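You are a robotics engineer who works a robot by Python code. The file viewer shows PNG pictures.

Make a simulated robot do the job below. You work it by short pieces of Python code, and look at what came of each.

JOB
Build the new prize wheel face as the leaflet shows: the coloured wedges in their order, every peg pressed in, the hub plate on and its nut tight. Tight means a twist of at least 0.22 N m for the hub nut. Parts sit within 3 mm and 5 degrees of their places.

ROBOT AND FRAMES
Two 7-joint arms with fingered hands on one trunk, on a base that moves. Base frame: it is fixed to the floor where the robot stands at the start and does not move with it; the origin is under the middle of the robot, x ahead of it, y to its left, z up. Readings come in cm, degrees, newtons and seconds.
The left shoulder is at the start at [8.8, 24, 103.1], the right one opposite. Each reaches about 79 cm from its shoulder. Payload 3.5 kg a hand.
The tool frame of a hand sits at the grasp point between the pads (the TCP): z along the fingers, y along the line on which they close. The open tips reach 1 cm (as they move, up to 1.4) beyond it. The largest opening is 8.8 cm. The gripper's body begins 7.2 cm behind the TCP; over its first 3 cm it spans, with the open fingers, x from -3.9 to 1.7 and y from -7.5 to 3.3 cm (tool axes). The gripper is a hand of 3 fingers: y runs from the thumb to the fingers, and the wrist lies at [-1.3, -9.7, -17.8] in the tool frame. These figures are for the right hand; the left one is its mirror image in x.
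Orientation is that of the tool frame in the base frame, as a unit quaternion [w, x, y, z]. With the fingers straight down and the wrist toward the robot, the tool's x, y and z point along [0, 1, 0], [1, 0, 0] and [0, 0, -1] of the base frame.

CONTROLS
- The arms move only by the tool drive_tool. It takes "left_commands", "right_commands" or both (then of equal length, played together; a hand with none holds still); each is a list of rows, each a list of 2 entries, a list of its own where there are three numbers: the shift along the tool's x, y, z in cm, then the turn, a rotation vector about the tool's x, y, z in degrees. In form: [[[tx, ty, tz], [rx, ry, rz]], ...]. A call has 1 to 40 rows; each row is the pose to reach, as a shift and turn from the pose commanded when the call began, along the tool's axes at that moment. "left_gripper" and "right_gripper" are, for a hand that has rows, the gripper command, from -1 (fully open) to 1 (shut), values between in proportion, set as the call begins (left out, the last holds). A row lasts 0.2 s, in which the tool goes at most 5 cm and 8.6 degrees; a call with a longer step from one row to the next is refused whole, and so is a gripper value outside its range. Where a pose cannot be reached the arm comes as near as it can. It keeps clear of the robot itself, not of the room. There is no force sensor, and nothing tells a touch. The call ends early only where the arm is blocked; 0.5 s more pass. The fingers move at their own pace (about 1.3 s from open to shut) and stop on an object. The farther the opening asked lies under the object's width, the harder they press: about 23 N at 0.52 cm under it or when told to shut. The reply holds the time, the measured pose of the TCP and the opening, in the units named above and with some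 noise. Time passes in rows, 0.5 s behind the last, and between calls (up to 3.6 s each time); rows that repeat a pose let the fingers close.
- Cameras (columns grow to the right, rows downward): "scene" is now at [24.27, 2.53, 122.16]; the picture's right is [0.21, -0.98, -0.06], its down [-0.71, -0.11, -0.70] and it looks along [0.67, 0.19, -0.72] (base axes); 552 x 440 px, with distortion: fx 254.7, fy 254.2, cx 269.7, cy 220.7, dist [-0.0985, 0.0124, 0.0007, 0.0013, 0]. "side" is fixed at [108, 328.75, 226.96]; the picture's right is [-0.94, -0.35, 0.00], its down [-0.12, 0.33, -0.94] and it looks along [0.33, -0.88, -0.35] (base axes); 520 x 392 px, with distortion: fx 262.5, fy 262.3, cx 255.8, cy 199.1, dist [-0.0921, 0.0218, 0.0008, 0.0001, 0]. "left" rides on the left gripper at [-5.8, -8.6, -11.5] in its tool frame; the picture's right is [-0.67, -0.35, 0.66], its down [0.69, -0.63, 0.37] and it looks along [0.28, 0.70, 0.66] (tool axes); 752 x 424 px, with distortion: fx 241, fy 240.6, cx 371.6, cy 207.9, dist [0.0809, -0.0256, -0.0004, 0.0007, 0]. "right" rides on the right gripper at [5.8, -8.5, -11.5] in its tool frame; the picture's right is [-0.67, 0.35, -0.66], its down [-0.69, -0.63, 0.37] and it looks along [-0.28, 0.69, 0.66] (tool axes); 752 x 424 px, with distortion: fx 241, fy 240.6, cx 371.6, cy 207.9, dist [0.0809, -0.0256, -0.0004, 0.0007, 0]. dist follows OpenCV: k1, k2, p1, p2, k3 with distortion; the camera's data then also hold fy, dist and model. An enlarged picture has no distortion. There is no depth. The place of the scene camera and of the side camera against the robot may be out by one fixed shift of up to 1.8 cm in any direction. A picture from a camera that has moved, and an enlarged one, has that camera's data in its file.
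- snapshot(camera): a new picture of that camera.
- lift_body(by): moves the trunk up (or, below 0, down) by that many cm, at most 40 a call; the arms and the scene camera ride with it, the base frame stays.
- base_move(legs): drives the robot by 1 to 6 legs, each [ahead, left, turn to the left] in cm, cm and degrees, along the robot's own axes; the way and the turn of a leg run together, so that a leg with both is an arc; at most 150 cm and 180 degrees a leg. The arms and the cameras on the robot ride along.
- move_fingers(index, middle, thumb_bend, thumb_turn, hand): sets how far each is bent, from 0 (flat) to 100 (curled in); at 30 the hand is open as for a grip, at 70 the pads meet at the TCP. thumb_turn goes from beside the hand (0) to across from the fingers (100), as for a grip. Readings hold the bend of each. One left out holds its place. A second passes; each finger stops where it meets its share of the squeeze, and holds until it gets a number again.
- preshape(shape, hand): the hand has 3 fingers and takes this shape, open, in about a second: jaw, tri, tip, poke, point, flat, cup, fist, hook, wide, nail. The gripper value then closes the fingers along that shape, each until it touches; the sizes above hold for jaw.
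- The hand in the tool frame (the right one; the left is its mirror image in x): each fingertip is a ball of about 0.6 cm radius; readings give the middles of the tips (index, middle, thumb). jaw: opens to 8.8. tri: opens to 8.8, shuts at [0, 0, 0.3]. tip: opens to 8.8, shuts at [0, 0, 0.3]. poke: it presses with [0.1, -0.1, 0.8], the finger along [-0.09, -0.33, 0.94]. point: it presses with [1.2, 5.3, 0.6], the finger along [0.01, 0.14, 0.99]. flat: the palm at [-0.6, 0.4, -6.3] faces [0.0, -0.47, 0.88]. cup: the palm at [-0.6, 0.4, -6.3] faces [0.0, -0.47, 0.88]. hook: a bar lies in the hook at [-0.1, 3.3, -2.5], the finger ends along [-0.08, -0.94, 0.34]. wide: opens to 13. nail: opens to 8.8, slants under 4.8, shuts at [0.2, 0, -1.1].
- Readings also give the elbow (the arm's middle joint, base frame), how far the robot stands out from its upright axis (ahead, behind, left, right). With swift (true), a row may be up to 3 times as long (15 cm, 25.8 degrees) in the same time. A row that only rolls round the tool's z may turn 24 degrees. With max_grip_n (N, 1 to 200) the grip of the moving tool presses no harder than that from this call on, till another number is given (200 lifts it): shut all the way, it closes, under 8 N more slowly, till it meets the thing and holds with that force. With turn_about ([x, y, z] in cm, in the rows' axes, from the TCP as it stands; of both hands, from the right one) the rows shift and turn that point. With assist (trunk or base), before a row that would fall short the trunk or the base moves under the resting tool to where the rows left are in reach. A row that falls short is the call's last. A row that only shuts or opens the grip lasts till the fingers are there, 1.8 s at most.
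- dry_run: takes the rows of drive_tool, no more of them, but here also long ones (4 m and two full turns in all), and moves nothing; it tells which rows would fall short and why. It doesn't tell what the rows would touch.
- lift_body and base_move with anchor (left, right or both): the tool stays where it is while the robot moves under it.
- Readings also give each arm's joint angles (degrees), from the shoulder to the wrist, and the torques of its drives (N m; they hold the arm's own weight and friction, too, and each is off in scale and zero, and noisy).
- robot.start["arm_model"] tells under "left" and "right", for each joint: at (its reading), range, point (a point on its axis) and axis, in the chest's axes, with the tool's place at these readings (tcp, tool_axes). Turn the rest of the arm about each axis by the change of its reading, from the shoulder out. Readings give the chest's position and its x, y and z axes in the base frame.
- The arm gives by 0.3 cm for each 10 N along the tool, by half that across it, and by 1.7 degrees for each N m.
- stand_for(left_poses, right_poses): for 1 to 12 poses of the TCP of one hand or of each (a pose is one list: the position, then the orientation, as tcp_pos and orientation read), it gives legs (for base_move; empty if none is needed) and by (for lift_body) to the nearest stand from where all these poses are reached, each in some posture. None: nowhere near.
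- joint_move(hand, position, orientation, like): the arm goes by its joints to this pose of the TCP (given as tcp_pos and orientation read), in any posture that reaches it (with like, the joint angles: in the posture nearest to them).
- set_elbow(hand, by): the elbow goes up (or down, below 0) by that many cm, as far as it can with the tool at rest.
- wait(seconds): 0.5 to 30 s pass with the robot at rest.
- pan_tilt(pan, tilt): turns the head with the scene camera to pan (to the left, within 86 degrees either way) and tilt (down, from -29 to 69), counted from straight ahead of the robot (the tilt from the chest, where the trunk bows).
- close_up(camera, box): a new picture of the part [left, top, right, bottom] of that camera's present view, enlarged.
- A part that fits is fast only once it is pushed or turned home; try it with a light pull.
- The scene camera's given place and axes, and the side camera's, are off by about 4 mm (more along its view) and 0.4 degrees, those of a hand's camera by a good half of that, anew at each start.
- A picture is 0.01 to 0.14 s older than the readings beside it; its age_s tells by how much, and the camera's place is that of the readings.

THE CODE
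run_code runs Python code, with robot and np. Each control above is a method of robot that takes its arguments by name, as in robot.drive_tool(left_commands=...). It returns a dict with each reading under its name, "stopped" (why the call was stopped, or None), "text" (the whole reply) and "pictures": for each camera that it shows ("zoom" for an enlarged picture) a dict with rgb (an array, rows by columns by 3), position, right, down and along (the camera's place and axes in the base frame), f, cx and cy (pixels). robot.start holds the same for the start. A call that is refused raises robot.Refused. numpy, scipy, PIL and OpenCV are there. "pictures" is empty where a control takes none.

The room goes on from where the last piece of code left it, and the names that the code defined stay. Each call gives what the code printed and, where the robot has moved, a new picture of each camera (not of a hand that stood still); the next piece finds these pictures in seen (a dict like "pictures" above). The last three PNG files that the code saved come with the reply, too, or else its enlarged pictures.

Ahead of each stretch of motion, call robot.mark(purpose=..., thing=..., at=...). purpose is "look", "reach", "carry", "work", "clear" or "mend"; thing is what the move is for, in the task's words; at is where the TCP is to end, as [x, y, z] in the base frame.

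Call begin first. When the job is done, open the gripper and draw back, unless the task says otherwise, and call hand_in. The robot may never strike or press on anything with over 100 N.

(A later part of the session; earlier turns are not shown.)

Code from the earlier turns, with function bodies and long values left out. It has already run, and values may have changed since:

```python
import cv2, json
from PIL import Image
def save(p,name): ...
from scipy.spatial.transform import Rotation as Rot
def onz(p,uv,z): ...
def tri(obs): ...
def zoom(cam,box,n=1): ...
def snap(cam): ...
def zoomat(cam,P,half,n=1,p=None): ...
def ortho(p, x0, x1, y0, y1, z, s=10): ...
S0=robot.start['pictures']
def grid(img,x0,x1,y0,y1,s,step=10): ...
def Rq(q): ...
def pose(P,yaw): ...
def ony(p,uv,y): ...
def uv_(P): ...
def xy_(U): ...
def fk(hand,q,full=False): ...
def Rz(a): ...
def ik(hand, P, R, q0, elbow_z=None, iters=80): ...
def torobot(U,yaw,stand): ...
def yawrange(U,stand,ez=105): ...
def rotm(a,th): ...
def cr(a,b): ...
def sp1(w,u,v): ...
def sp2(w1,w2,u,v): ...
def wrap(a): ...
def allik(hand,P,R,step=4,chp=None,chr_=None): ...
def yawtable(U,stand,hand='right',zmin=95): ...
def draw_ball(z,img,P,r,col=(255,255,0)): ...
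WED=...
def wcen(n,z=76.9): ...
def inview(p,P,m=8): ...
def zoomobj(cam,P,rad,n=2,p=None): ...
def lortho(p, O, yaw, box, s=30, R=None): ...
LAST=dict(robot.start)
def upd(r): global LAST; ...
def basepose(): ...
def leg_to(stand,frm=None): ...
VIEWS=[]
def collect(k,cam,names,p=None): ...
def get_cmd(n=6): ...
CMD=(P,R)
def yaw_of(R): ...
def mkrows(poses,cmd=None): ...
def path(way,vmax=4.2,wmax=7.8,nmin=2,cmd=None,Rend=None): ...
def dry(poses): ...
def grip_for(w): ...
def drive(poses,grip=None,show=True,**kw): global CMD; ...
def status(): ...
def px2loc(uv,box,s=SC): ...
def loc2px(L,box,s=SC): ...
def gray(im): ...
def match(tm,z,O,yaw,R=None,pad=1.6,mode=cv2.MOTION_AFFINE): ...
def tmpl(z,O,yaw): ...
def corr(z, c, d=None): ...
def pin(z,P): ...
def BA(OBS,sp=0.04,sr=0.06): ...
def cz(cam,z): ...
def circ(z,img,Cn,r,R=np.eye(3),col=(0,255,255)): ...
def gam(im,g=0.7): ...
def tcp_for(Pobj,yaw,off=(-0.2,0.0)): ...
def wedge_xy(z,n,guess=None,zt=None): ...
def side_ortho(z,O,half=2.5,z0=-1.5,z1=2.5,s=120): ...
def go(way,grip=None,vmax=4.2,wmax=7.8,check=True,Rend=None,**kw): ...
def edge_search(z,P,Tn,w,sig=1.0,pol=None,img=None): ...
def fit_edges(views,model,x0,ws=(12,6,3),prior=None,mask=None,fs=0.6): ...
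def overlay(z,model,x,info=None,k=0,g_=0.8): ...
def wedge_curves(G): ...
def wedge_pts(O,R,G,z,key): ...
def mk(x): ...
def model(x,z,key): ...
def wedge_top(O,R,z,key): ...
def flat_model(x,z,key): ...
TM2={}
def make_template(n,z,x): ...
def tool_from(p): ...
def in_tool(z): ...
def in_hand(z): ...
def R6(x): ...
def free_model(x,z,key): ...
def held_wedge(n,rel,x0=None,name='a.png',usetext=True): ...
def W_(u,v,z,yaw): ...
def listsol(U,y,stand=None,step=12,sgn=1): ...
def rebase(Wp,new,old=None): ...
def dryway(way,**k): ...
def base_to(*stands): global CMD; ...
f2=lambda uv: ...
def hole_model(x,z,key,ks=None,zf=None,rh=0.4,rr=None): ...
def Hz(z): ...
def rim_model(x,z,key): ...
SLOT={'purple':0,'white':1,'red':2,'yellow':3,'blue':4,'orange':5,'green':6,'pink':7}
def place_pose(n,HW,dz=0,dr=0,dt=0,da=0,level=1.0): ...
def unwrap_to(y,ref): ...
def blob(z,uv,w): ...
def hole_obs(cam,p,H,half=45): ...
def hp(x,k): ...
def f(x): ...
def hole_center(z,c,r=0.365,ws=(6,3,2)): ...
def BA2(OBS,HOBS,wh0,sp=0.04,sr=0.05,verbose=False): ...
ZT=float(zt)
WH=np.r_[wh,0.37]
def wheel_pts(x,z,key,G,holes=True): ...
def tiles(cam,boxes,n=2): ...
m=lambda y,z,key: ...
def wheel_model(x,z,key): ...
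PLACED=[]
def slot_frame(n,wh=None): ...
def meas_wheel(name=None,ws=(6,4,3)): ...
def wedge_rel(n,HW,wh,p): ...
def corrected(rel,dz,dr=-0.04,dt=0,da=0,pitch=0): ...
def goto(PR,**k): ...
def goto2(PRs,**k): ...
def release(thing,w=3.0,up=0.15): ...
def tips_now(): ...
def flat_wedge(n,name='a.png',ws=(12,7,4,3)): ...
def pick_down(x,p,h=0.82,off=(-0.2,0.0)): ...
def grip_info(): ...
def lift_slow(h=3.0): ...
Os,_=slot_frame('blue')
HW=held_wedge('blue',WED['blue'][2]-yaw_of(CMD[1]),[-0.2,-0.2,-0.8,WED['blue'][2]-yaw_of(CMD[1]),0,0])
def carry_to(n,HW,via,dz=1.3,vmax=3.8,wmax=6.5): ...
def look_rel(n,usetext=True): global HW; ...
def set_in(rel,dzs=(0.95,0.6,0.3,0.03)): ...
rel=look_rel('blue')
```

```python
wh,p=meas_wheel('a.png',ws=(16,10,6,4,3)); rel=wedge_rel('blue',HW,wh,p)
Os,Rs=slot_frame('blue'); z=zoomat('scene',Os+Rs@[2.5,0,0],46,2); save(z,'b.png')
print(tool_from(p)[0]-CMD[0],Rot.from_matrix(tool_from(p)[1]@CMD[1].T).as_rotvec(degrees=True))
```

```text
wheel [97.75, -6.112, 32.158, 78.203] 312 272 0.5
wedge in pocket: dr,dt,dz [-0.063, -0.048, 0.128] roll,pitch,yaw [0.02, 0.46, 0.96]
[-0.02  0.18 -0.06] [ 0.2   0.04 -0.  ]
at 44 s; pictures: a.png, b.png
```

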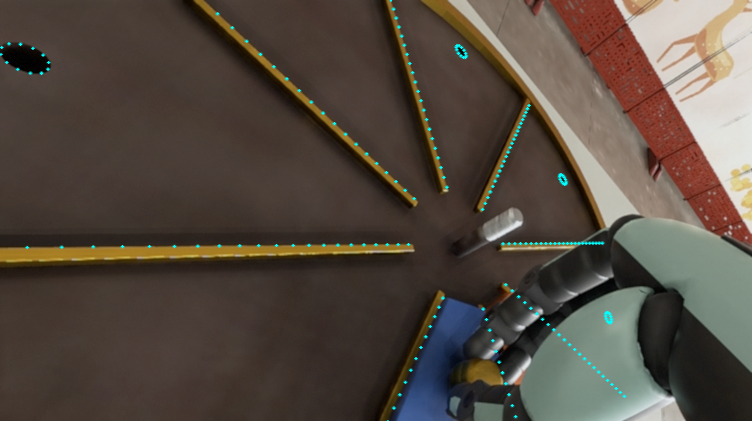

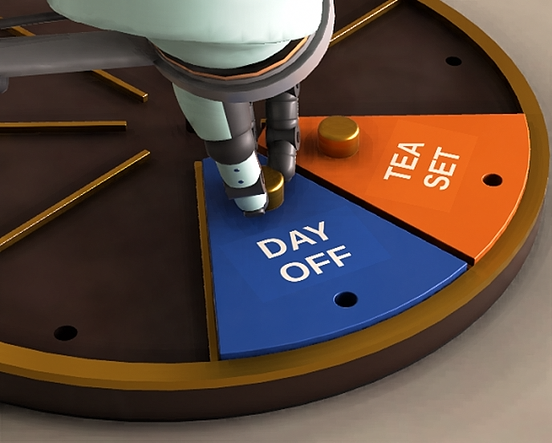

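```python
def release(thing,w=3.1):
    robot.mark(purpose='clear',thing=thing,at=[float(v) for v in CMD[0]+[0,0,4]])
    r=drive([CMD],grip=grip_for(w),show=False); grip_info(); return r
def meas_wheel(name=None,ws=(16,10,6,4,3),_f=meas_wheel): return _f(name,ws)
r=release('blue wedge'); PLACED.append('blue')
HWx=held_wedge('blue',0,HW,'a.png'); wh,p=meas_wheel(); rel=wedge_rel('blue',HWx,wh,p)
z=zoom('side',[385,250,465,310],3); Image.fromarray(cv2.resize(gam(z['rgb'],0.55),None,fx=2,fy=2,interpolation=cv2.INTER_CUBIC)).save('b.png'); ZB=z
pl=cz('left',snap('left')); print('leg foot (left cam)',uv_(onz(pl,(458,243),0)))
im=gam(S0['right']['rgb'],0.6)[300:424,0:260]; Image.fromarray(cv2.resize(im,None,fx=3,fy=3,interpolation=cv2.INTER_CUBIC)).save('c.png')
```

```text
TEXT: ["right joints allow a turn about the tool's z of: [280.0, -60.0]"]
z 79.87 cmd 79.91 w 3.06 [[0.65, 2.12, 0.29], [-0.94, 2.05, 0.28], [0.01, -2.2, 0.18]] [56.0, 56.0, 56.0, 100.0]
text [  -0.02   -0.17   -0.91 -146.98    6.15   -0.71] 0.838
held [  -0.08   -0.14   -0.82 -146.28    6.32   -1.36] 109 98 0.43
wheel [97.755, -6.113, 32.166, 78.202] 302 267 0.49
wedge in pocket: dr,dt,dz [-0.053, -0.045, 0.138] roll,pitch,yaw [0.04, 0.57, 0.88]
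leg foot (left cam) [50.15 64.4   0.  ]
at 46 s; pictures: scene, right, side, a.png, b.png, c.png
```

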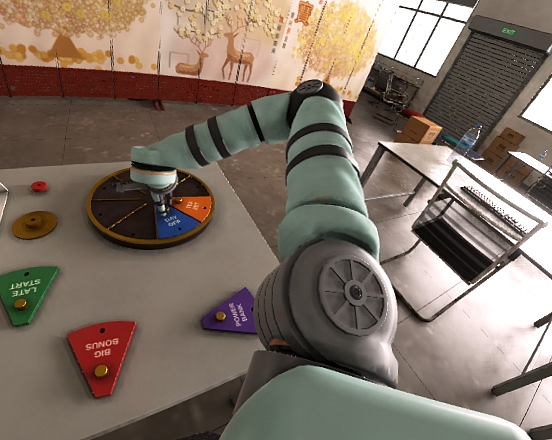

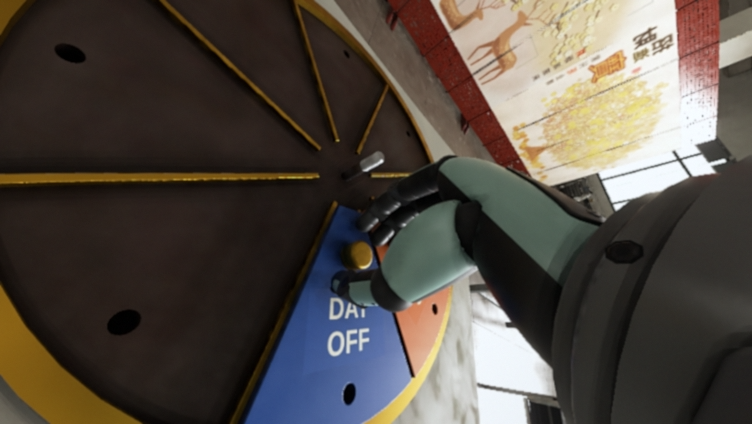

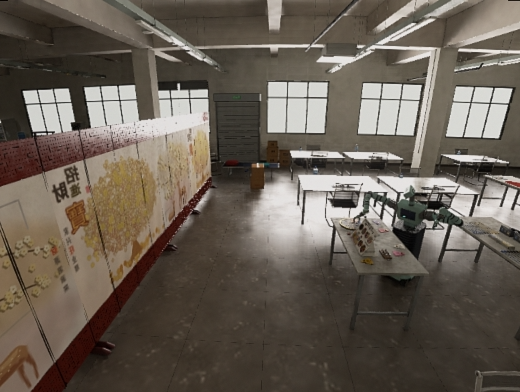

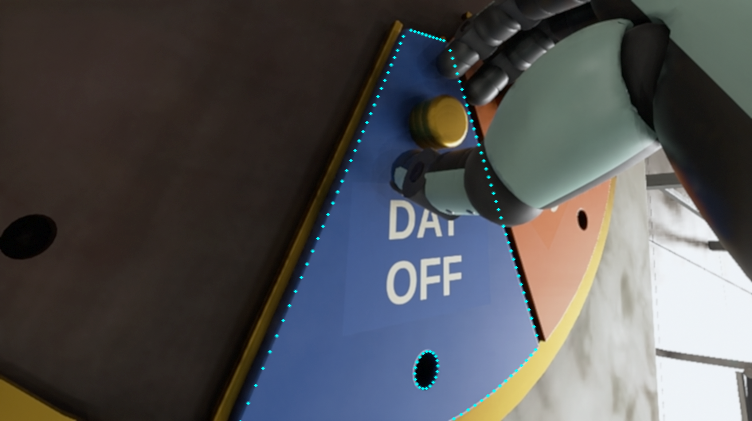

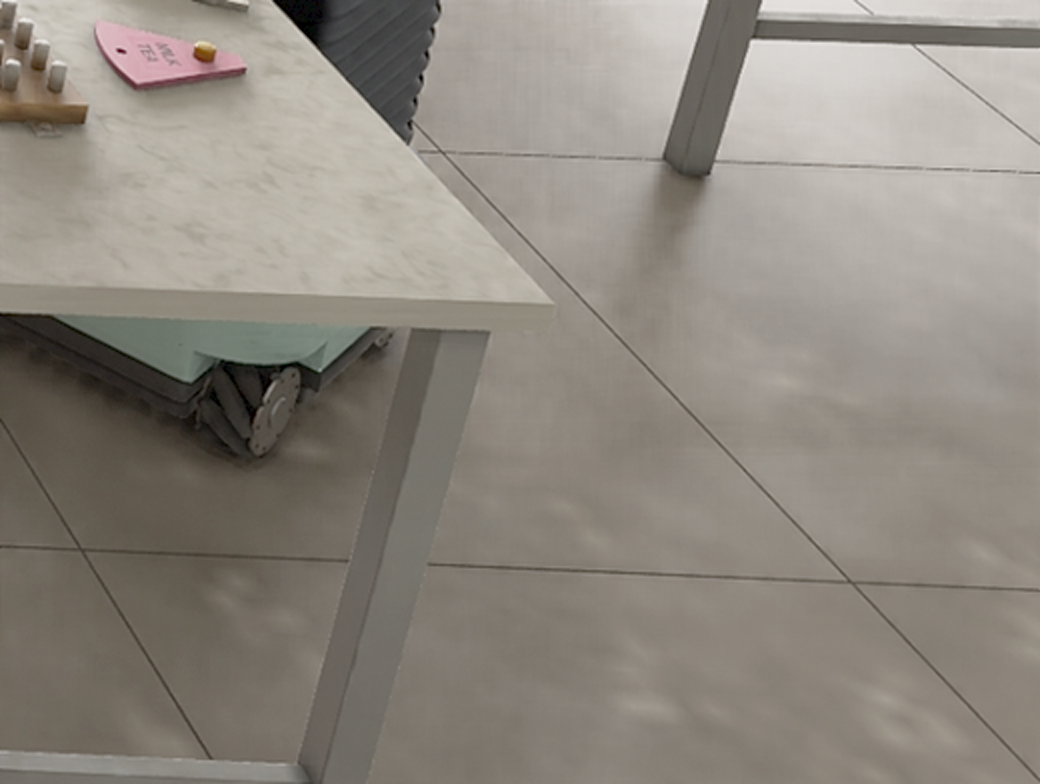

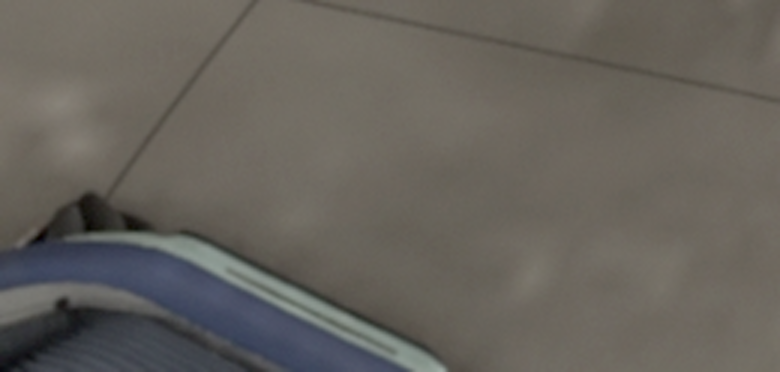

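```python
b=basepose(); print('wheel contact in robot frame',Rz(-b[2])@(uv_(onz(ZB,(130,228),0))-[b[0]+2.5,b[1]+3.7,0]),'leg top',uv_(onz(ZB,(245,166),73)),'corner',uv_(onz(ZB,(277,151),76.3)))
print('far furniture',uv_(onz(pl,(327,158),0)),uv_(onz(pl,(258,110),0)))
robot.mark(purpose='reach',thing='yellow wedge',at=[82.3,78.2,77.9])
P=CMD[0]; y=yaw_of(CMD[1])
r=go([(P[0],P[1],P[2]+3,y),W_(79,-30,87,-30),W_(72,-22,88,-42)],show=False)
r=base_to((14.5,-10,60),(14.5,58,60)); status()
```

```text
wheel contact in robot frame [15.35 19.47 -0.  ] leg top [51.87 72.12 73.  ] corner [47.8  72.45 76.3 ]
far furniture [141.47 202.73   0.  ] [351.38 512.04   0.  ]
TEXT: ["right joints allow a turn about the tool's z of: [240.0, -110.0]"]
[] cmd [ 34.47 101.1   87.92] meas-cmd [-0.04 -0.13  0.11] base [14.5  58.47 60.  ] w 3.08
t 52.9 tcp [ 34.43 100.97  88.03] uv [63.95 85.39] yaw(base) -4.1 w 3.08 base [14.5  58.47 60.  ] elbow [ 67.  65. 118.] chest z 104.54 
 q [124.9, 72.4, -111.3, 120.7, -135.8, 119.8, -70.5] tq [12.33, 0.07, 5.96, -1.96, -0.06, -0.05, 0.1] 
 tips [[0.45, 2.1, 0.25], [-0.94, 2.05, 0.28], [0.01, -2.2, 0.18]] [56.0, 56.0, 56.0, 100.0]
at 53 s; pictures: scene, right, left, side
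```

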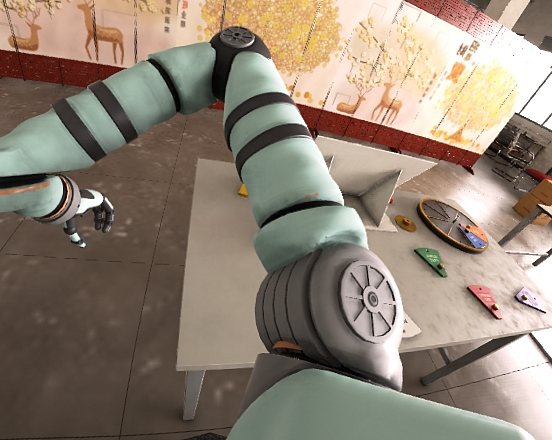

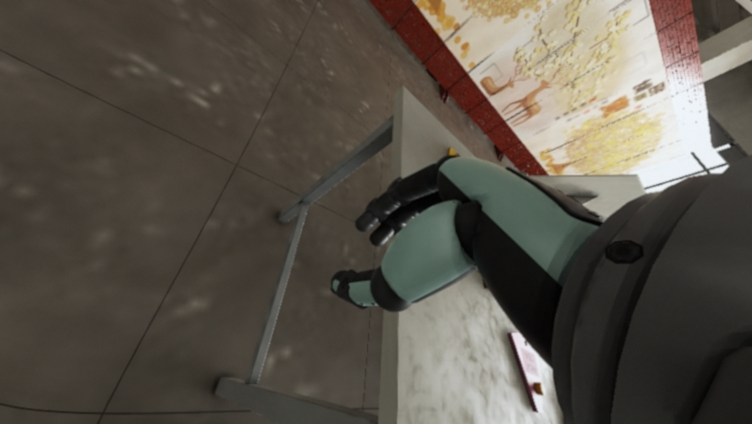

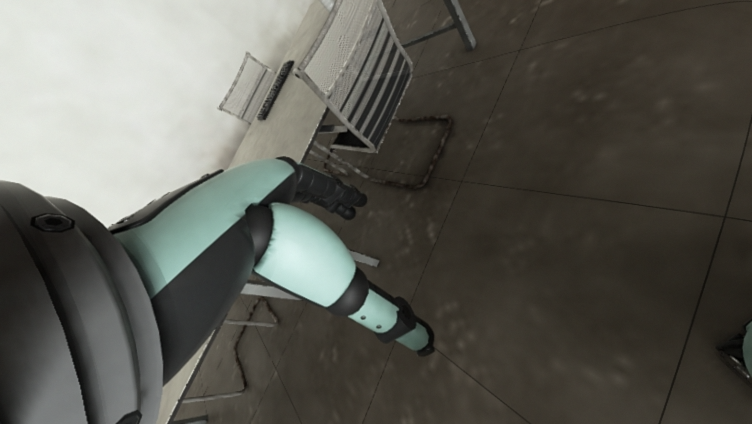

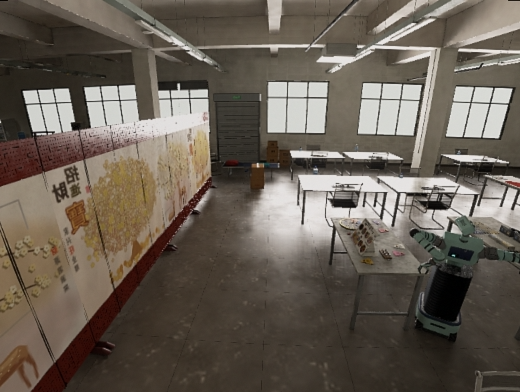

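```python
def fullview(k,cam='right'):
    z=[v[3] for v in VIEWS if v[:2]==(k,cam)][0]; p=dict(S0[cam])
    for a in ('position','right','down','along'): p[a]=z[a]
    return cz(cam,p)
pr=cz('right',seen['right']); sc0=cz('scene',S0['scene'])
for nm,o in [('top left',[(fullview(9),(674,12)),(sc0,(72,114))]),('top left',[(pr,(638,176)),(sc0,(72,114))]),('top right',[(fullview(2),(533,83)),(sc0,(236,91))]),('foot left',[(fullview(9),(436,135)),(sc0,(113,203))]),('foot right',[(fullview(2),(396,179)),(fullview(5),(312,119))]),('bottom right',[(fullview(2),(417,142)),(sc0,(247,154))])]:
    X,e=tri(o); print(nm,uv_(X),e)
print('yellow knob',uv_(tri([(sc0,(104,168)),(fullview(1,'scene'),(41,137))])[0]))
way=[W_(80,68,88,-27),W_(96,55.5,85,-28)]
print(dry(path(way+[W_(102.4,48.9,81,-28),W_(102.4,48.9,77.9,-28)])))
listsol((102.4,48.9,78),-28,step=16)
```

```text
top left [ 88.92  39.97 102.84] [array([1.5, 0.2]), array([-0.2,  0.4])]
top left [ 88.89  39.82 102.87] [array([ 0.5, -0.3]), array([0.2, 0.3])]
top right [ 88.69  -2.08 102.63] [array([ 0. , -0.1]), array([0., 0.])]
foot left [84.86 40.07 76.47] [array([-0.7,  0. ]), array([-0.1, -0.4])]
foot right [79.8  -0.89 80.05] [array([-0. ,  0.5]), array([-0.2, -0.8])]
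bottom right [102.87  -2.18  76.77] [array([-0.2,  0.5]), array([-0.2, -0.3])]
yellow knob [109.69  53.21  74.34]
every row is in reach
(102.4, 48.9, 78) -28
    [ -66.  127.    6.   56.  -60.   30. -122.] [ 69.  52. 111.] 0
    [ -66.  133.   -6.   56.  -36.   25. -132.] [ 69.  54. 111.] 0
    [  -2.   84.   13.   61. -148.   76. -134.] [ 67.  41. 100.] 16
    [  -2.   98.  -13.   61. -121.   60. -121.] [ 68.  43. 106.] 43
    [  14.  104.  -39.   62. -110.   52. -117.] [ 68.  44. 108.] 43
    [  30.  106.  -59.   63. -107.   49. -116.] [ 69.  45. 109.] 41
    [ 46.  46.  77.  64. 125.  92. 165.] [67. 58. 87.] 7
    [  46.  106.  -77.   64. -105.   47. -115.] [ 69.  46. 109.] 41
    [ 62.  44.  94.  64. 110.  80. 157.] [67. 64. 91.] 15
    [  62.  106.  -94.   64. -104.   46. -114.] [ 69.  46. 109.] 41
    [ 78.  48. 112.  64.  96.  63. 152.] [69. 67. 96.] 20
    [  78.  106. -112.   64. -102.   44. -114.] [ 69.  47. 110.] 35
    [ 94.  57. 130.  63.  79.  43. 154.] [ 70.  67. 104.] 17
    [  94.  105. -130.   63. -100.   42. -113.] [ 69.  47. 110.] 17
at 53 s; pictures: scene, side
```

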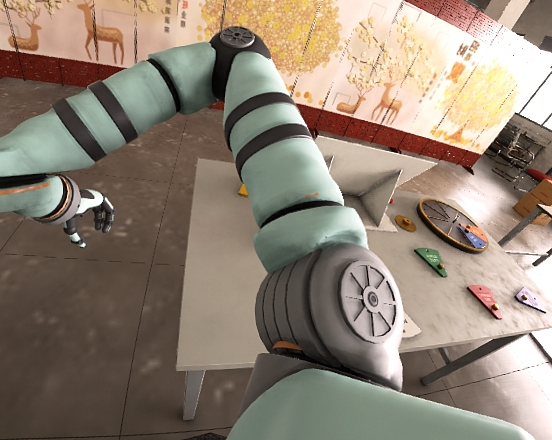

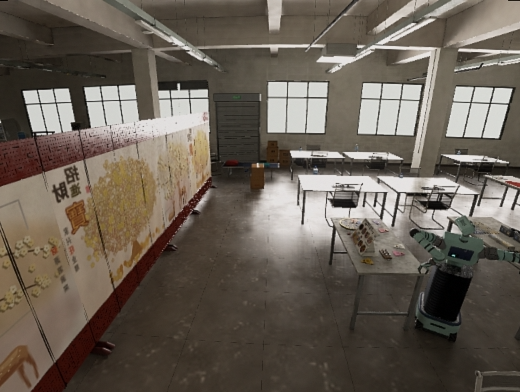

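```python
r=go([W_(80,68,88,-27),W_(98,53.5,84.5,-28)])
pc=cz('right',snap('right')); bx=(68,92,66,90)
Image.fromarray(grid(ortho(cz('right',zoomobj('right',wcen('yellow',ZT),9,2)),*bx,ZT,25),*bx,25,2)).save('a.png')
```

```text
TEXT: ["right joints allow a turn about the tool's z of: [70.0, -40.0]"]
meas-cmd [-0.01 -0.06  0.29] [-0.06  0.25  0.02]
t 55.9 tcp [76.66 81.11 84.79] uv [97.97 53.45] yaw(base) -10.0 w 3.08 base [14.5  58.45 60.  ] elbow [ 66.  42. 112.] chest z 104.48 
 q [116.0, 116.8, -127.0, 80.9, -129.2, 69.6, -114.4] tq [3.96, -1.1, 6.42, -2.4, -0.1, -0.3, 0.1] 
 tips [[0.45, 2.1, 0.25], [-0.94, 2.05, 0.28], [0.01, -2.2, 0.18]] [56.0, 56.0, 56.0, 100.0]
at 56 s; pictures: scene, right, side, a.png
```

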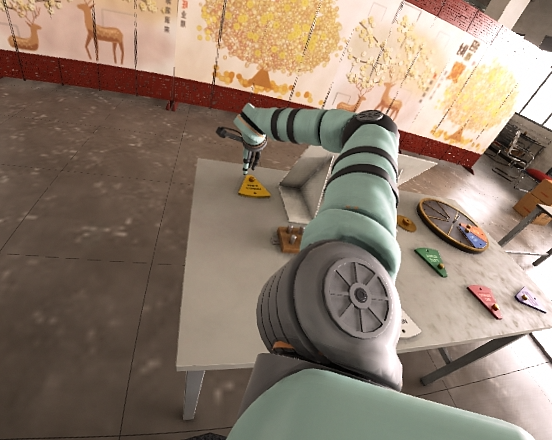

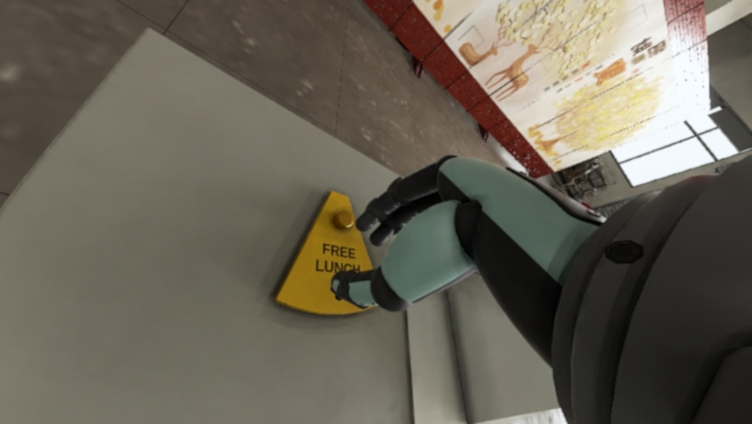

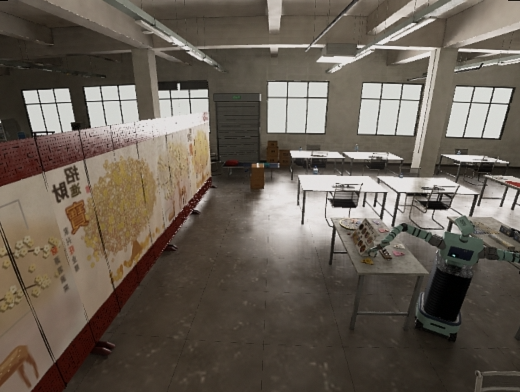

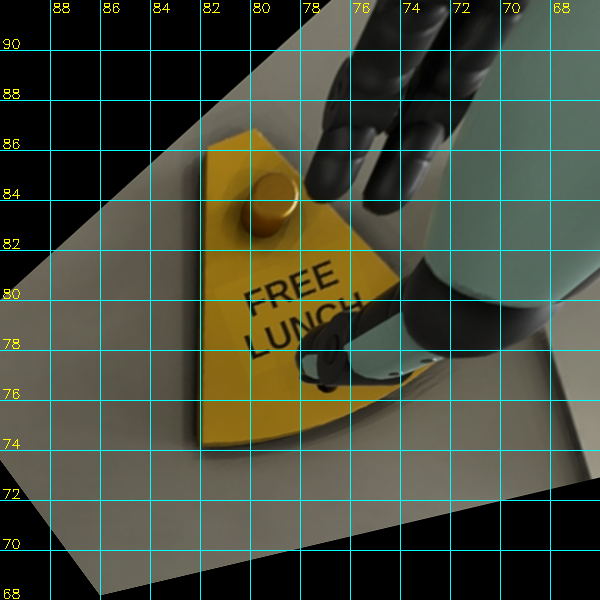

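```python
WED['yellow']=(83.35,79.55,-157.5); x,z=flat_wedge('yellow'); WED['yellow']=tuple(x)
g=tcp_for(x,-10); r=go([(*g,80.8,-10)],vmax=3,show=False)
x,z=flat_wedge('yellow'); WED['yellow']=tuple(x); make_template('yellow',z,x); status()
```

```text
yellow [  83.29   79.47 -158.74] 65 61 0.29
TEXT: ["right joints allow a turn about the tool's z of: [40.0, -20.0]"]
yellow [  83.25   79.63 -158.7 ] 92 69 0.67
t 57.6 tcp [83.46 79.64 80.73] uv [103.99  49.95] yaw(base) -10.1 w 3.08 base [14.5  58.45 60.  ] elbow [ 69.  48. 111.] chest z 104.32 
 q [94.8, 102.8, -127.5, 56.9, -96.7, 47.2, -121.6] tq [6.58, 2.97, 3.42, -4.32, -0.15, -0.3, 0.15] 
 tips [[0.45, 2.1, 0.25], [-0.94, 2.05, 0.28], [0.01, -2.2, 0.18]] [56.0, 56.0, 56.0, 100.0]
at 58 s; pictures: scene, right, side, a.png
```

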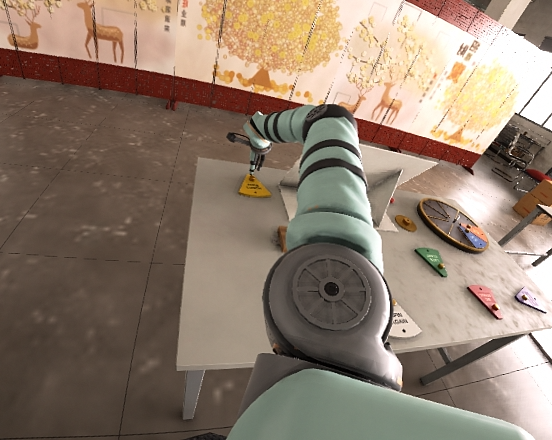

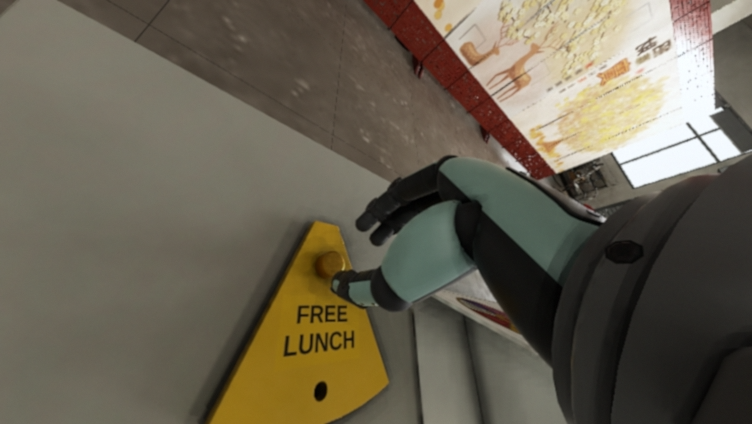

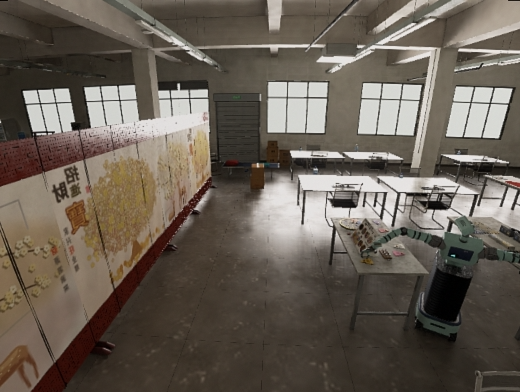

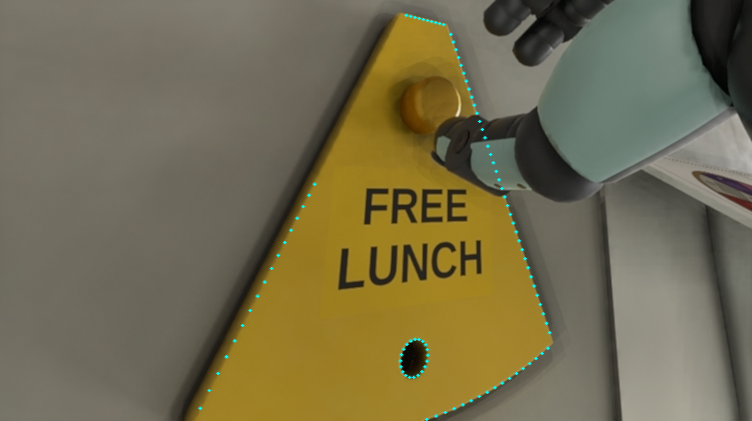

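```python
def flat4(x,z,key): return wedge_top(np.array([x[0],x[1],x[3]]),Rz(x[2]),z,key)
def locate(n,name='a.png',ws=(12,7,4,3),template=True):
    z=cz('right',zoomobj('right',wcen(n,ZT),7.2,3))
    x,info=fit_edges([z],flat4,[*WED[n],ZT],ws=ws,prior=lambda y:[(y[3]-ZT)/0.05]); print(n,x,info['n'],info['inl'],round(info['rms'],2))
    Image.fromarray(overlay(z,flat4,x)).save(name); WED[n]=tuple(x[:3])
    if template: TM2[n]=tmpl(z,np.array([x[0],x[1],x[3]]),x[2])
    return x,z
x,z=locate('yellow'); p=snap('right'); print(tool_from(p)[0],LAST['right_tcp_pos'],CMD[0])
```

```text
yellow [  83.23   79.7  -158.48   77.19] 92 88 0.28
[83.39 79.74 80.88] [83.46, 79.64, 80.73] [83.33 79.67 80.8 ]
at 58 s; pictures: a.png
```

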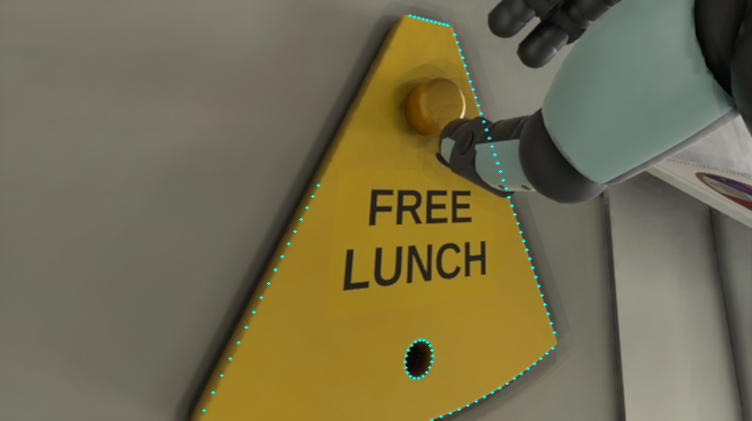

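```python
def pick(n,x,h=0.74,off=(-0.2,0.0),force=14):
    global HW
    Pt,Rt=tool_from(snap('right')); y=yaw_of(CMD[1]); g=tcp_for(x,y,off)
    tgt=CMD[0]+np.array([g[0],g[1],x[3]+h])-Pt
    go([(tgt[0],tgt[1],tgt[2]+1.2,y),(*tgt,y)],vmax=1.3,check=False,show=False); grip_info()
    drive([CMD],grip=1,max_grip_n=force,show=False); grip_info()
    if LAST['right_grip_width']>1.45 or LAST['right_grip_width']<0.6: print('grip doubtful, not lifting'); return False
    Os,_=slot_frame(n); robot.mark(purpose='carry',thing=n+' wedge',at=[float(Os[0]),float(Os[1]),80.0])
    lift_slow(); grip_info()
    HW=np.array([-0.1,-0.17,-0.88,wrap(x[2]-y),0,0]); return True
if pick('yellow',x): HW=held_wedge('yellow',0,HW)
```

```text
TEXT: ["right joints allow a turn about the tool's z of: [40.0, -20.0]"]
z 77.87 cmd 77.86 w 3.08 [[0.45, 2.1, 0.25], [-0.94, 2.05, 0.28], [0.01, -2.2, 0.18]] [56.0, 56.0, 56.0, 100.0]
TEXT: ["right joints allow a turn about the tool's z of: [40.0, -20.0]"]
z 77.87 cmd 77.86 w 1.17 [[0.52, 0.92, 0.33], [-0.91, 0.86, 0.28], [-0.03, -1.51, 0.09]] [67.0, 68.0, 62.0, 100.0]
TEXT: ["right joints allow a turn about the tool's z of: [40.0, -30.0]"]
z 80.95 cmd 80.86 w 0.96 [[0.52, 0.92, 0.33], [-0.95, 0.81, 0.33], [0.04, -1.33, 0.15]] [68.0, 68.0, 63.0, 100.0]
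text [  -0.12   -0.13   -0.83 -146.9     4.72   -0.72] 0.931
held [  -0.14   -0.11   -0.76 -146.63    5.3    -0.88] 107 96 0.48
at 61 s; pictures: scene, right, side, a.png
```

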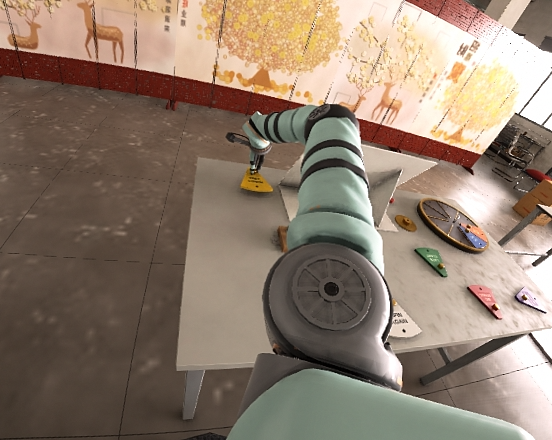

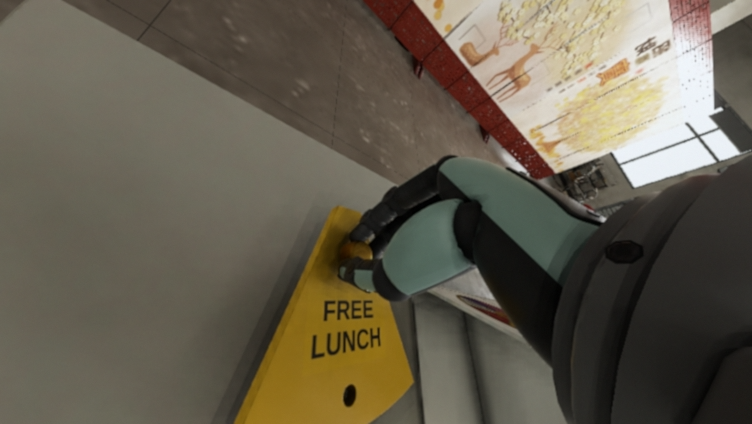

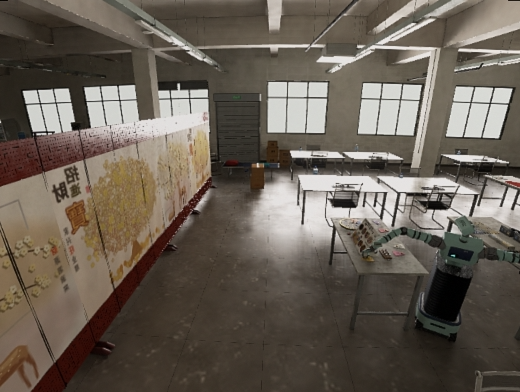

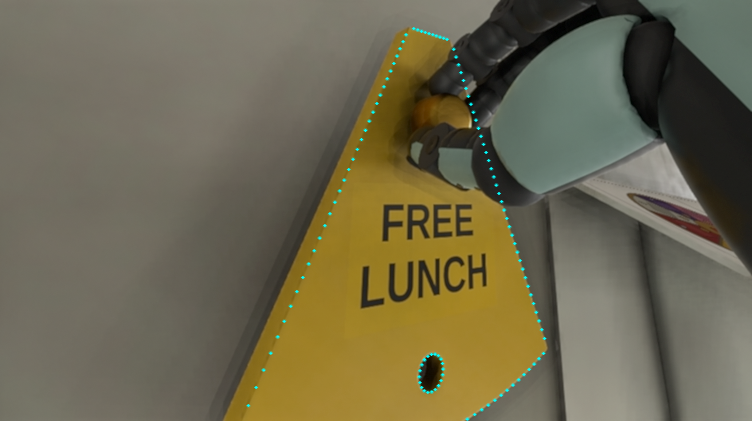

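```python
def margA(U,y,stand):
    sol=[x for x in allik('right',*torobot(U,y,stand),step=10) if x[0][5]>15 and x[0][2]<-30 and 70<x[0][0]<150 and x[1][2]>103]
    return max([x[2] for x in sol],default=-1)
def slotU(n): Os,Rs=slot_frame(n); return uv_(Os),wrap(WH[2]+45*SLOT[n]-18)
def plan(n,stand,stand2=None,yaws=range(-180,180,15)):
    U=uv_(WED[n][:2]); a=WED[n][2]-18; Us,as_=slotU(n); out=[]
    for y in yaws:
        m1=min(margA((*U,78),y,stand),margA((*U,83),y,stand))
        if m1<3: continue
        y2=wrap(y+as_-a); m2=min(margA((*Us[:2],80),y2,stand2 or stand),margA((*Us[:2],85),y2,stand2 or stand))
        if m2>=3: out.append('%d>%d(rel%d m%d/%d)'%(y,y2,(a-y)%360,m1,m2))
    return ' '.join(out)
WED['red']=(55.2,-2.2,13.8); WED['white']=(47.1,35.4,-160); WED['purple']=(64.7,-21.9,-74); WED['pink']=(43.85,50.6,7.8); WED['green']=(67.0,13.7,17.8)
for st in [(16.3,-20,40),(16.3,-26,40),(16.3,-20,30),(16.3,-8,40)]:
    print(st,'yellow',margA((*slotU('yellow')[0][:2],82),-64,st))
    for n in ['red','white','purple','pink','green']: print('   ',n,plan(n,st))
```

```text
(16.3, -20, 40) yellow 23.247168982031724
    red -165>-56(rel160 m4/24) -150>-41(rel145 m5/22) -135>-26(rel130 m5/21) -120>-11(rel115 m4/22)
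    white -180>57(rel2 m26/42) 0>-122(rel182 m33/16) 15>-107(rel167 m31/34) 30>-92(rel152 m30/30) 45>-77(rel137 m28/27) 60>-62(rel122 m28/28) 75>-47(rel107 m29/29) 90>-32(rel92 m31/28) 120>-2(rel62 m30/34) 135>12(rel47 m50/25) 165>42(rel17 m47/23)
    purple -180>-73(rel88 m3/32)
    pink 60>39(rel289 m21/38) 75>54(rel274 m3/42)
    green -60>-135(rel59 m31/24) -45>-120(rel44 m25/29) -30>-105(rel29 m19/32) -15>-90(rel14 m14/31) 0>-75(rel359 m9/28) 15>-60(rel344 m4/27) 45>-30(rel314 m3/31) 60>-15(rel299 m8/28) 75>0(rel284 m12/26) 105>29(rel254 m23/27) 120>44(rel239 m29/30) 135>59(rel224 m35/35) 150>74(rel209 m41/41) 165>89(rel194 m45/35)
(16.3, -26, 40) yellow 26.806838274510454
    red -180>-71(rel175 m10/30) -165>-56(rel160 m12/25) -150>-41(rel145 m14/23) -135>-26(rel130 m15/22) -120>-11(rel115 m14/22) -105>3(rel100 m13/24) -90>18(rel85 m11/34) -75>33(rel70 m8/11) -60>48(rel55 m4/7) 165>-86(rel190 m6/30)
    white 15>-107(rel167 m28/28) 30>-92(rel152 m32/28) 45>-77(rel137 m31/26) 60>-62(rel122 m30/28) 75>-47(rel107 m37/30) 90>-32(rel92 m16/28) 105>-17(rel77 m14/28) 120>-2(rel62 m37/32) 135>12(rel47 m33/33) 150>27(rel32 m23/10)
    purple 
    pink 
    green -180>104(rel179 m58/33) -60>-135(rel59 m32/15) -45>-120(rel44 m32/30) -30>-105(rel29 m25/33) -15>-90(rel14 m24/29) 0>-75(rel359 m20/26) 15>-60(rel344 m13/27) 30>-45(rel329 m8/25) 45>-30(rel314 m6/26) 60>-15(rel299 m13/30) 75>0(rel284 m19/31) 105>29(rel254 m26/4) 120>44(rel239 m36/32) 135>59(rel224 m43/36) 150>74(rel209 m49/41) 165>89(rel194 m55/47)
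(16.3, -20, 30) yellow 28.136009542657888
    red -180>-71(rel175 m11/28) -165>-56(rel160 m13/25) -150>-41(rel145 m14/25) -135>-26(rel130 m14/25) -120>-11(rel115 m13/25) -105>3(rel100 m12/29) -90>18(rel85 m9/30) 150>-101(rel205 m4/27) 165>-86(rel190 m8/31)
    white 30>-92(rel152 m30/26) 45>-77(rel137 m33/25) 60>-62(rel122 m35/29) 75>-47(rel107 m37/30) 90>-32(rel92 m14/29) 105>-17(rel77 m20/31) 120>-2(rel62 m38/36) 135>12(rel47 m37/28)
    purple -180>-73(rel88 m7/28) -165>-58(rel73 m5/29) 165>-88(rel103 m8/6)
    pink 
    green -45>-120(rel44 m28/26) -30>-105(rel29 m27/30) -15>-90(rel14 m24/29) 0>-75(rel359 m18/27) 15>-60(rel344 m12/28) 30>-45(rel329 m7/29) 45>-30(rel314 m7/30) 60>-15(rel299 m17/33) 75>0(rel284 m21/30) 105>29(rel254 m32/15) 120>44(rel239 m38/44) 135>59(rel224 m45/49) 150>74(rel209 m51/47) 165>89(rel194 m57/28)
(16.3, -8, 40) yellow 26.583886325023173
    red 
    white -180>57(rel2 m51/38) -165>72(rel347 m52/42) 0>-122(rel182 m29/29) 15>-107(rel167 m23/29) 30>-92(rel152 m20/33) 45>-77(rel137 m14/31) 60>-62(rel122 m7/29) 75>-47(rel107 m10/29) 90>-32(rel92 m19/33) 105>-17(rel77 m15/31) 120>-2(rel62 m10/28) 150>27(rel32 m42/25) 165>42(rel17 m48/33)
    purple 
    pink -30>-50(rel19 m18/37) -15>-35(rel4 m26/34) 0>-20(rel349 m29/31) 15>-5(rel334 m32/4) 30>9(rel319 m32/18) 45>24(rel304 m31/35) 60>39(rel289 m29/29)
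    green -45>-120(rel44 m5/31) 90>14(rel269 m11/25) 105>29(rel254 m17/28) 120>44(rel239 m22/24)
at 61 s; pictures: none, as the robot has not moved
```

```python
r=go([W_(99,53,85,-28),W_(84,66,88,-29),W_(70,80,88,-32)],vmax=3.8,wmax=6,show=False); grip_info()
r=base_to((14.5,5,60),(16.3,-21,30)); status()
HW=held_wedge('yellow',0,HW)
```

```text
TEXT: ["right joints allow a turn about the tool's z of: [270.0, -110.0]"]
z 88.13 cmd 88.0 w 0.94 [[0.52, 0.92, 0.33], [-0.95, 0.81, 0.33], [0.04, -1.33, 0.15]] [68.0, 68.0, 63.0, 100.0]
[] cmd [80.2  -5.66 88.05] meas-cmd [-0.02 -0.02  0.14] base [ 15.5  -21.15  29.6 ] w 0.94
t 70.2 tcp [80.18 -5.68 88.19] uv [ 74.5  -30.18] yaw(base) -43.9 w 0.94 base [ 15.5  -21.15  29.6 ] elbow [ 63. -49. 114.] chest z 104.4 
 q [109.7, 87.0, -96.4, 121.4, -149.1, 132.1, -82.0] tq [10.9, 0.7, 6.73, -1.51, -0.09, -0.13, 0.11] 
 tips [[0.52, 0.92, 0.33], [-0.95, 0.81, 0.33], [-0.11, -1.33, 0.23]] [68.0, 68.0, 63.0, 100.0]
text [  -0.09   -0.06   -0.86 -142.33    8.71   -1.21] 0.913
held [  -0.1    -0.05   -0.81 -142.16    9.15   -1.33] 106 101 0.35
at 70 s; pictures: scene, right, left, side, a.png
```

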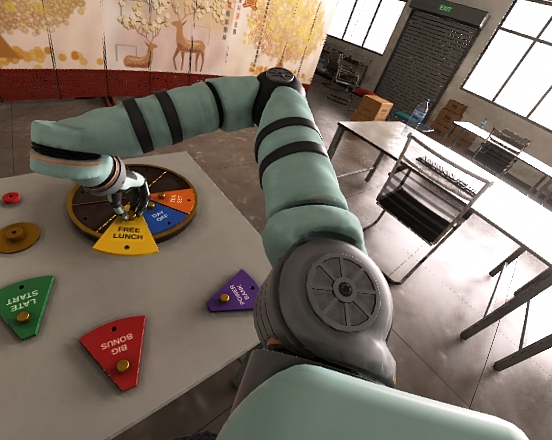

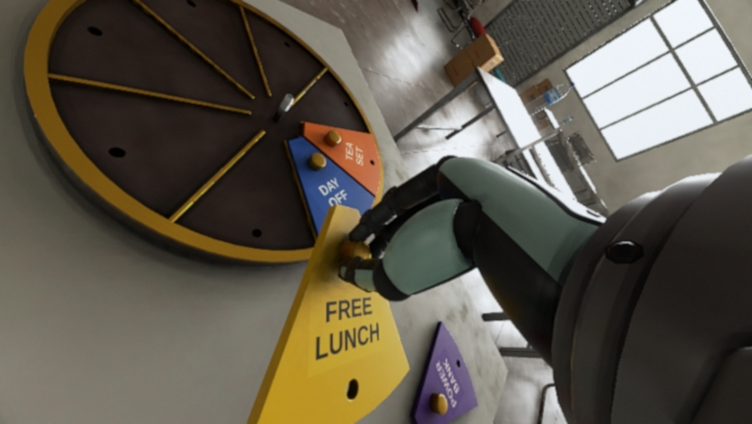

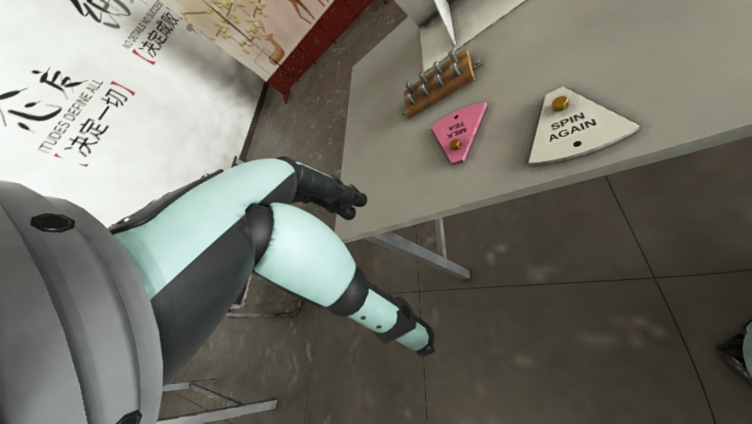

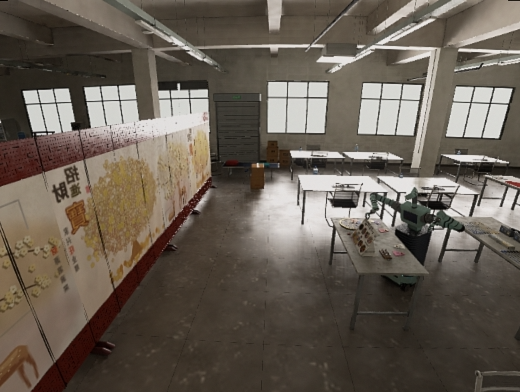

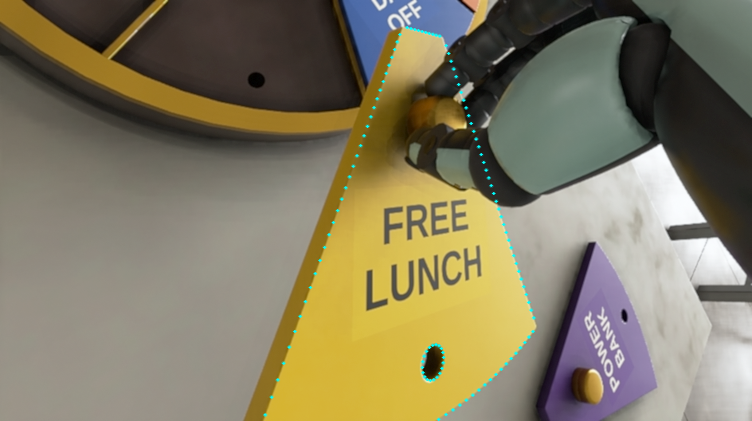

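```python
wh,p=meas_wheel()
r=carry_to('yellow',HW,[],vmax=3.2)
rel=look_rel('yellow')
```

```text
wheel [97.666, -6.564, 33.088, 78.286] 352 195 0.75
TEXT: ["right joints allow a turn about the tool's z of: [70.0, -90.0]"]
meas-cmd [0.09 0.17 0.1 ] [-0.05  0.1  -0.1 ]
t 71.8 tcp [91.66 -4.62 81.28] uv [ 85.75 -32.72] yaw(base) -50.8 w 0.93 base [ 15.51 -21.13  29.6 ] elbow [ 66. -44. 109.] chest z 104.47 
 q [99.1, 74.2, -97.8, 82.8, -141.3, 119.4, -95.7] tq [15.22, 2.58, 6.07, -2.11, -0.2, 0.06, 0.12] 
 tips [[0.52, 0.92, 0.33], [-0.95, 0.81, 0.33], [-0.11, -1.33, 0.23]] [68.0, 68.0, 63.0, 100.0]
text [  -0.08   -0.05   -0.88 -142.18    9.6    -1.31] 0.927
held [  -0.11   -0.02   -0.8  -141.89   10.06   -1.54] 110 106 0.26
wheel [97.892, -6.239, 32.23, 78.439] 332 312 0.32
wedge in pocket: dr,dt,dz [0.112, -0.057, 1.417] roll,pitch,yaw [-0.43, 0.86, 0.24]
at 72 s; pictures: scene, right, side, a.png
```

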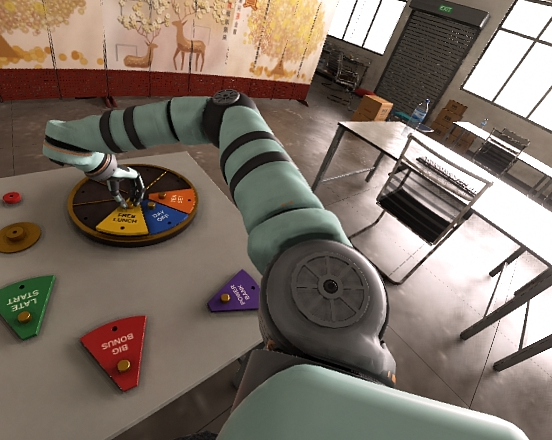

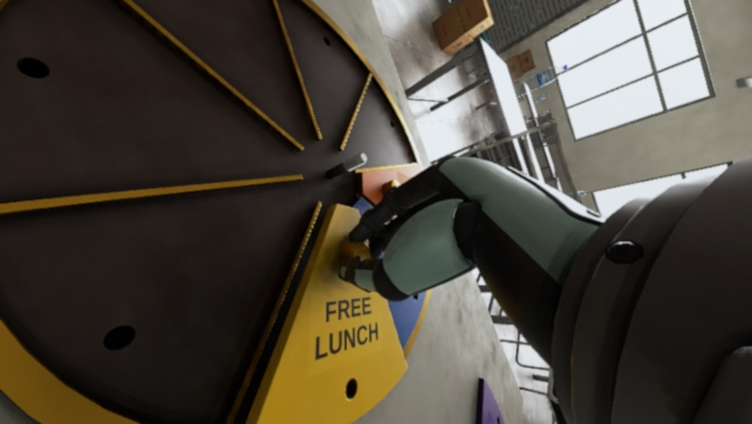

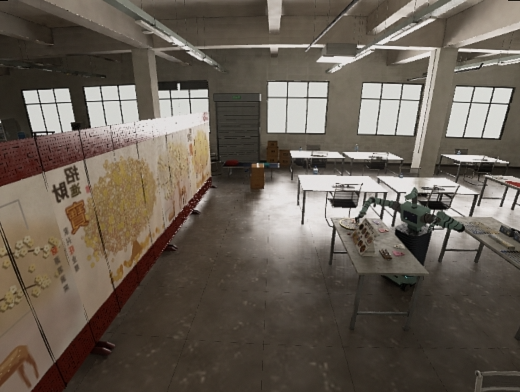

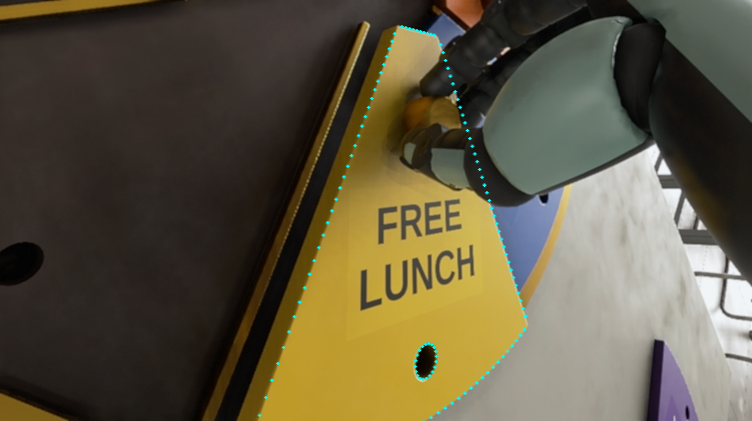

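```python
WH[:2]=[97.85,-6.24]
r=set_in(rel); print(np.array(LAST['right_tcp_pos'])-CMD[0])
rel=look_rel('yellow')
Os,Rs=slot_frame('yellow'); z=zoomat('scene',Os+Rs@[2.5,0,0],46,2); save(z,'b.png')
```

```text
TEXT: ["right joints allow a turn about the tool's z of: [60.0, -90.0]"]
[0.19 0.02 0.24]
text [  -0.09   -0.05   -0.88 -142.09    9.97   -1.56] 0.927
held [  -0.11   -0.01   -0.79 -141.8    10.3    -1.85] 110 105 0.28
wheel [97.875, -6.189, 32.225, 78.426] 321 286 0.45
wedge in pocket: dr,dt,dz [-0.03, 0.035, 0.096] roll,pitch,yaw [-0.01, 0.34, 0.39]
at 73 s; pictures: scene, right, side, a.png, b.png
```

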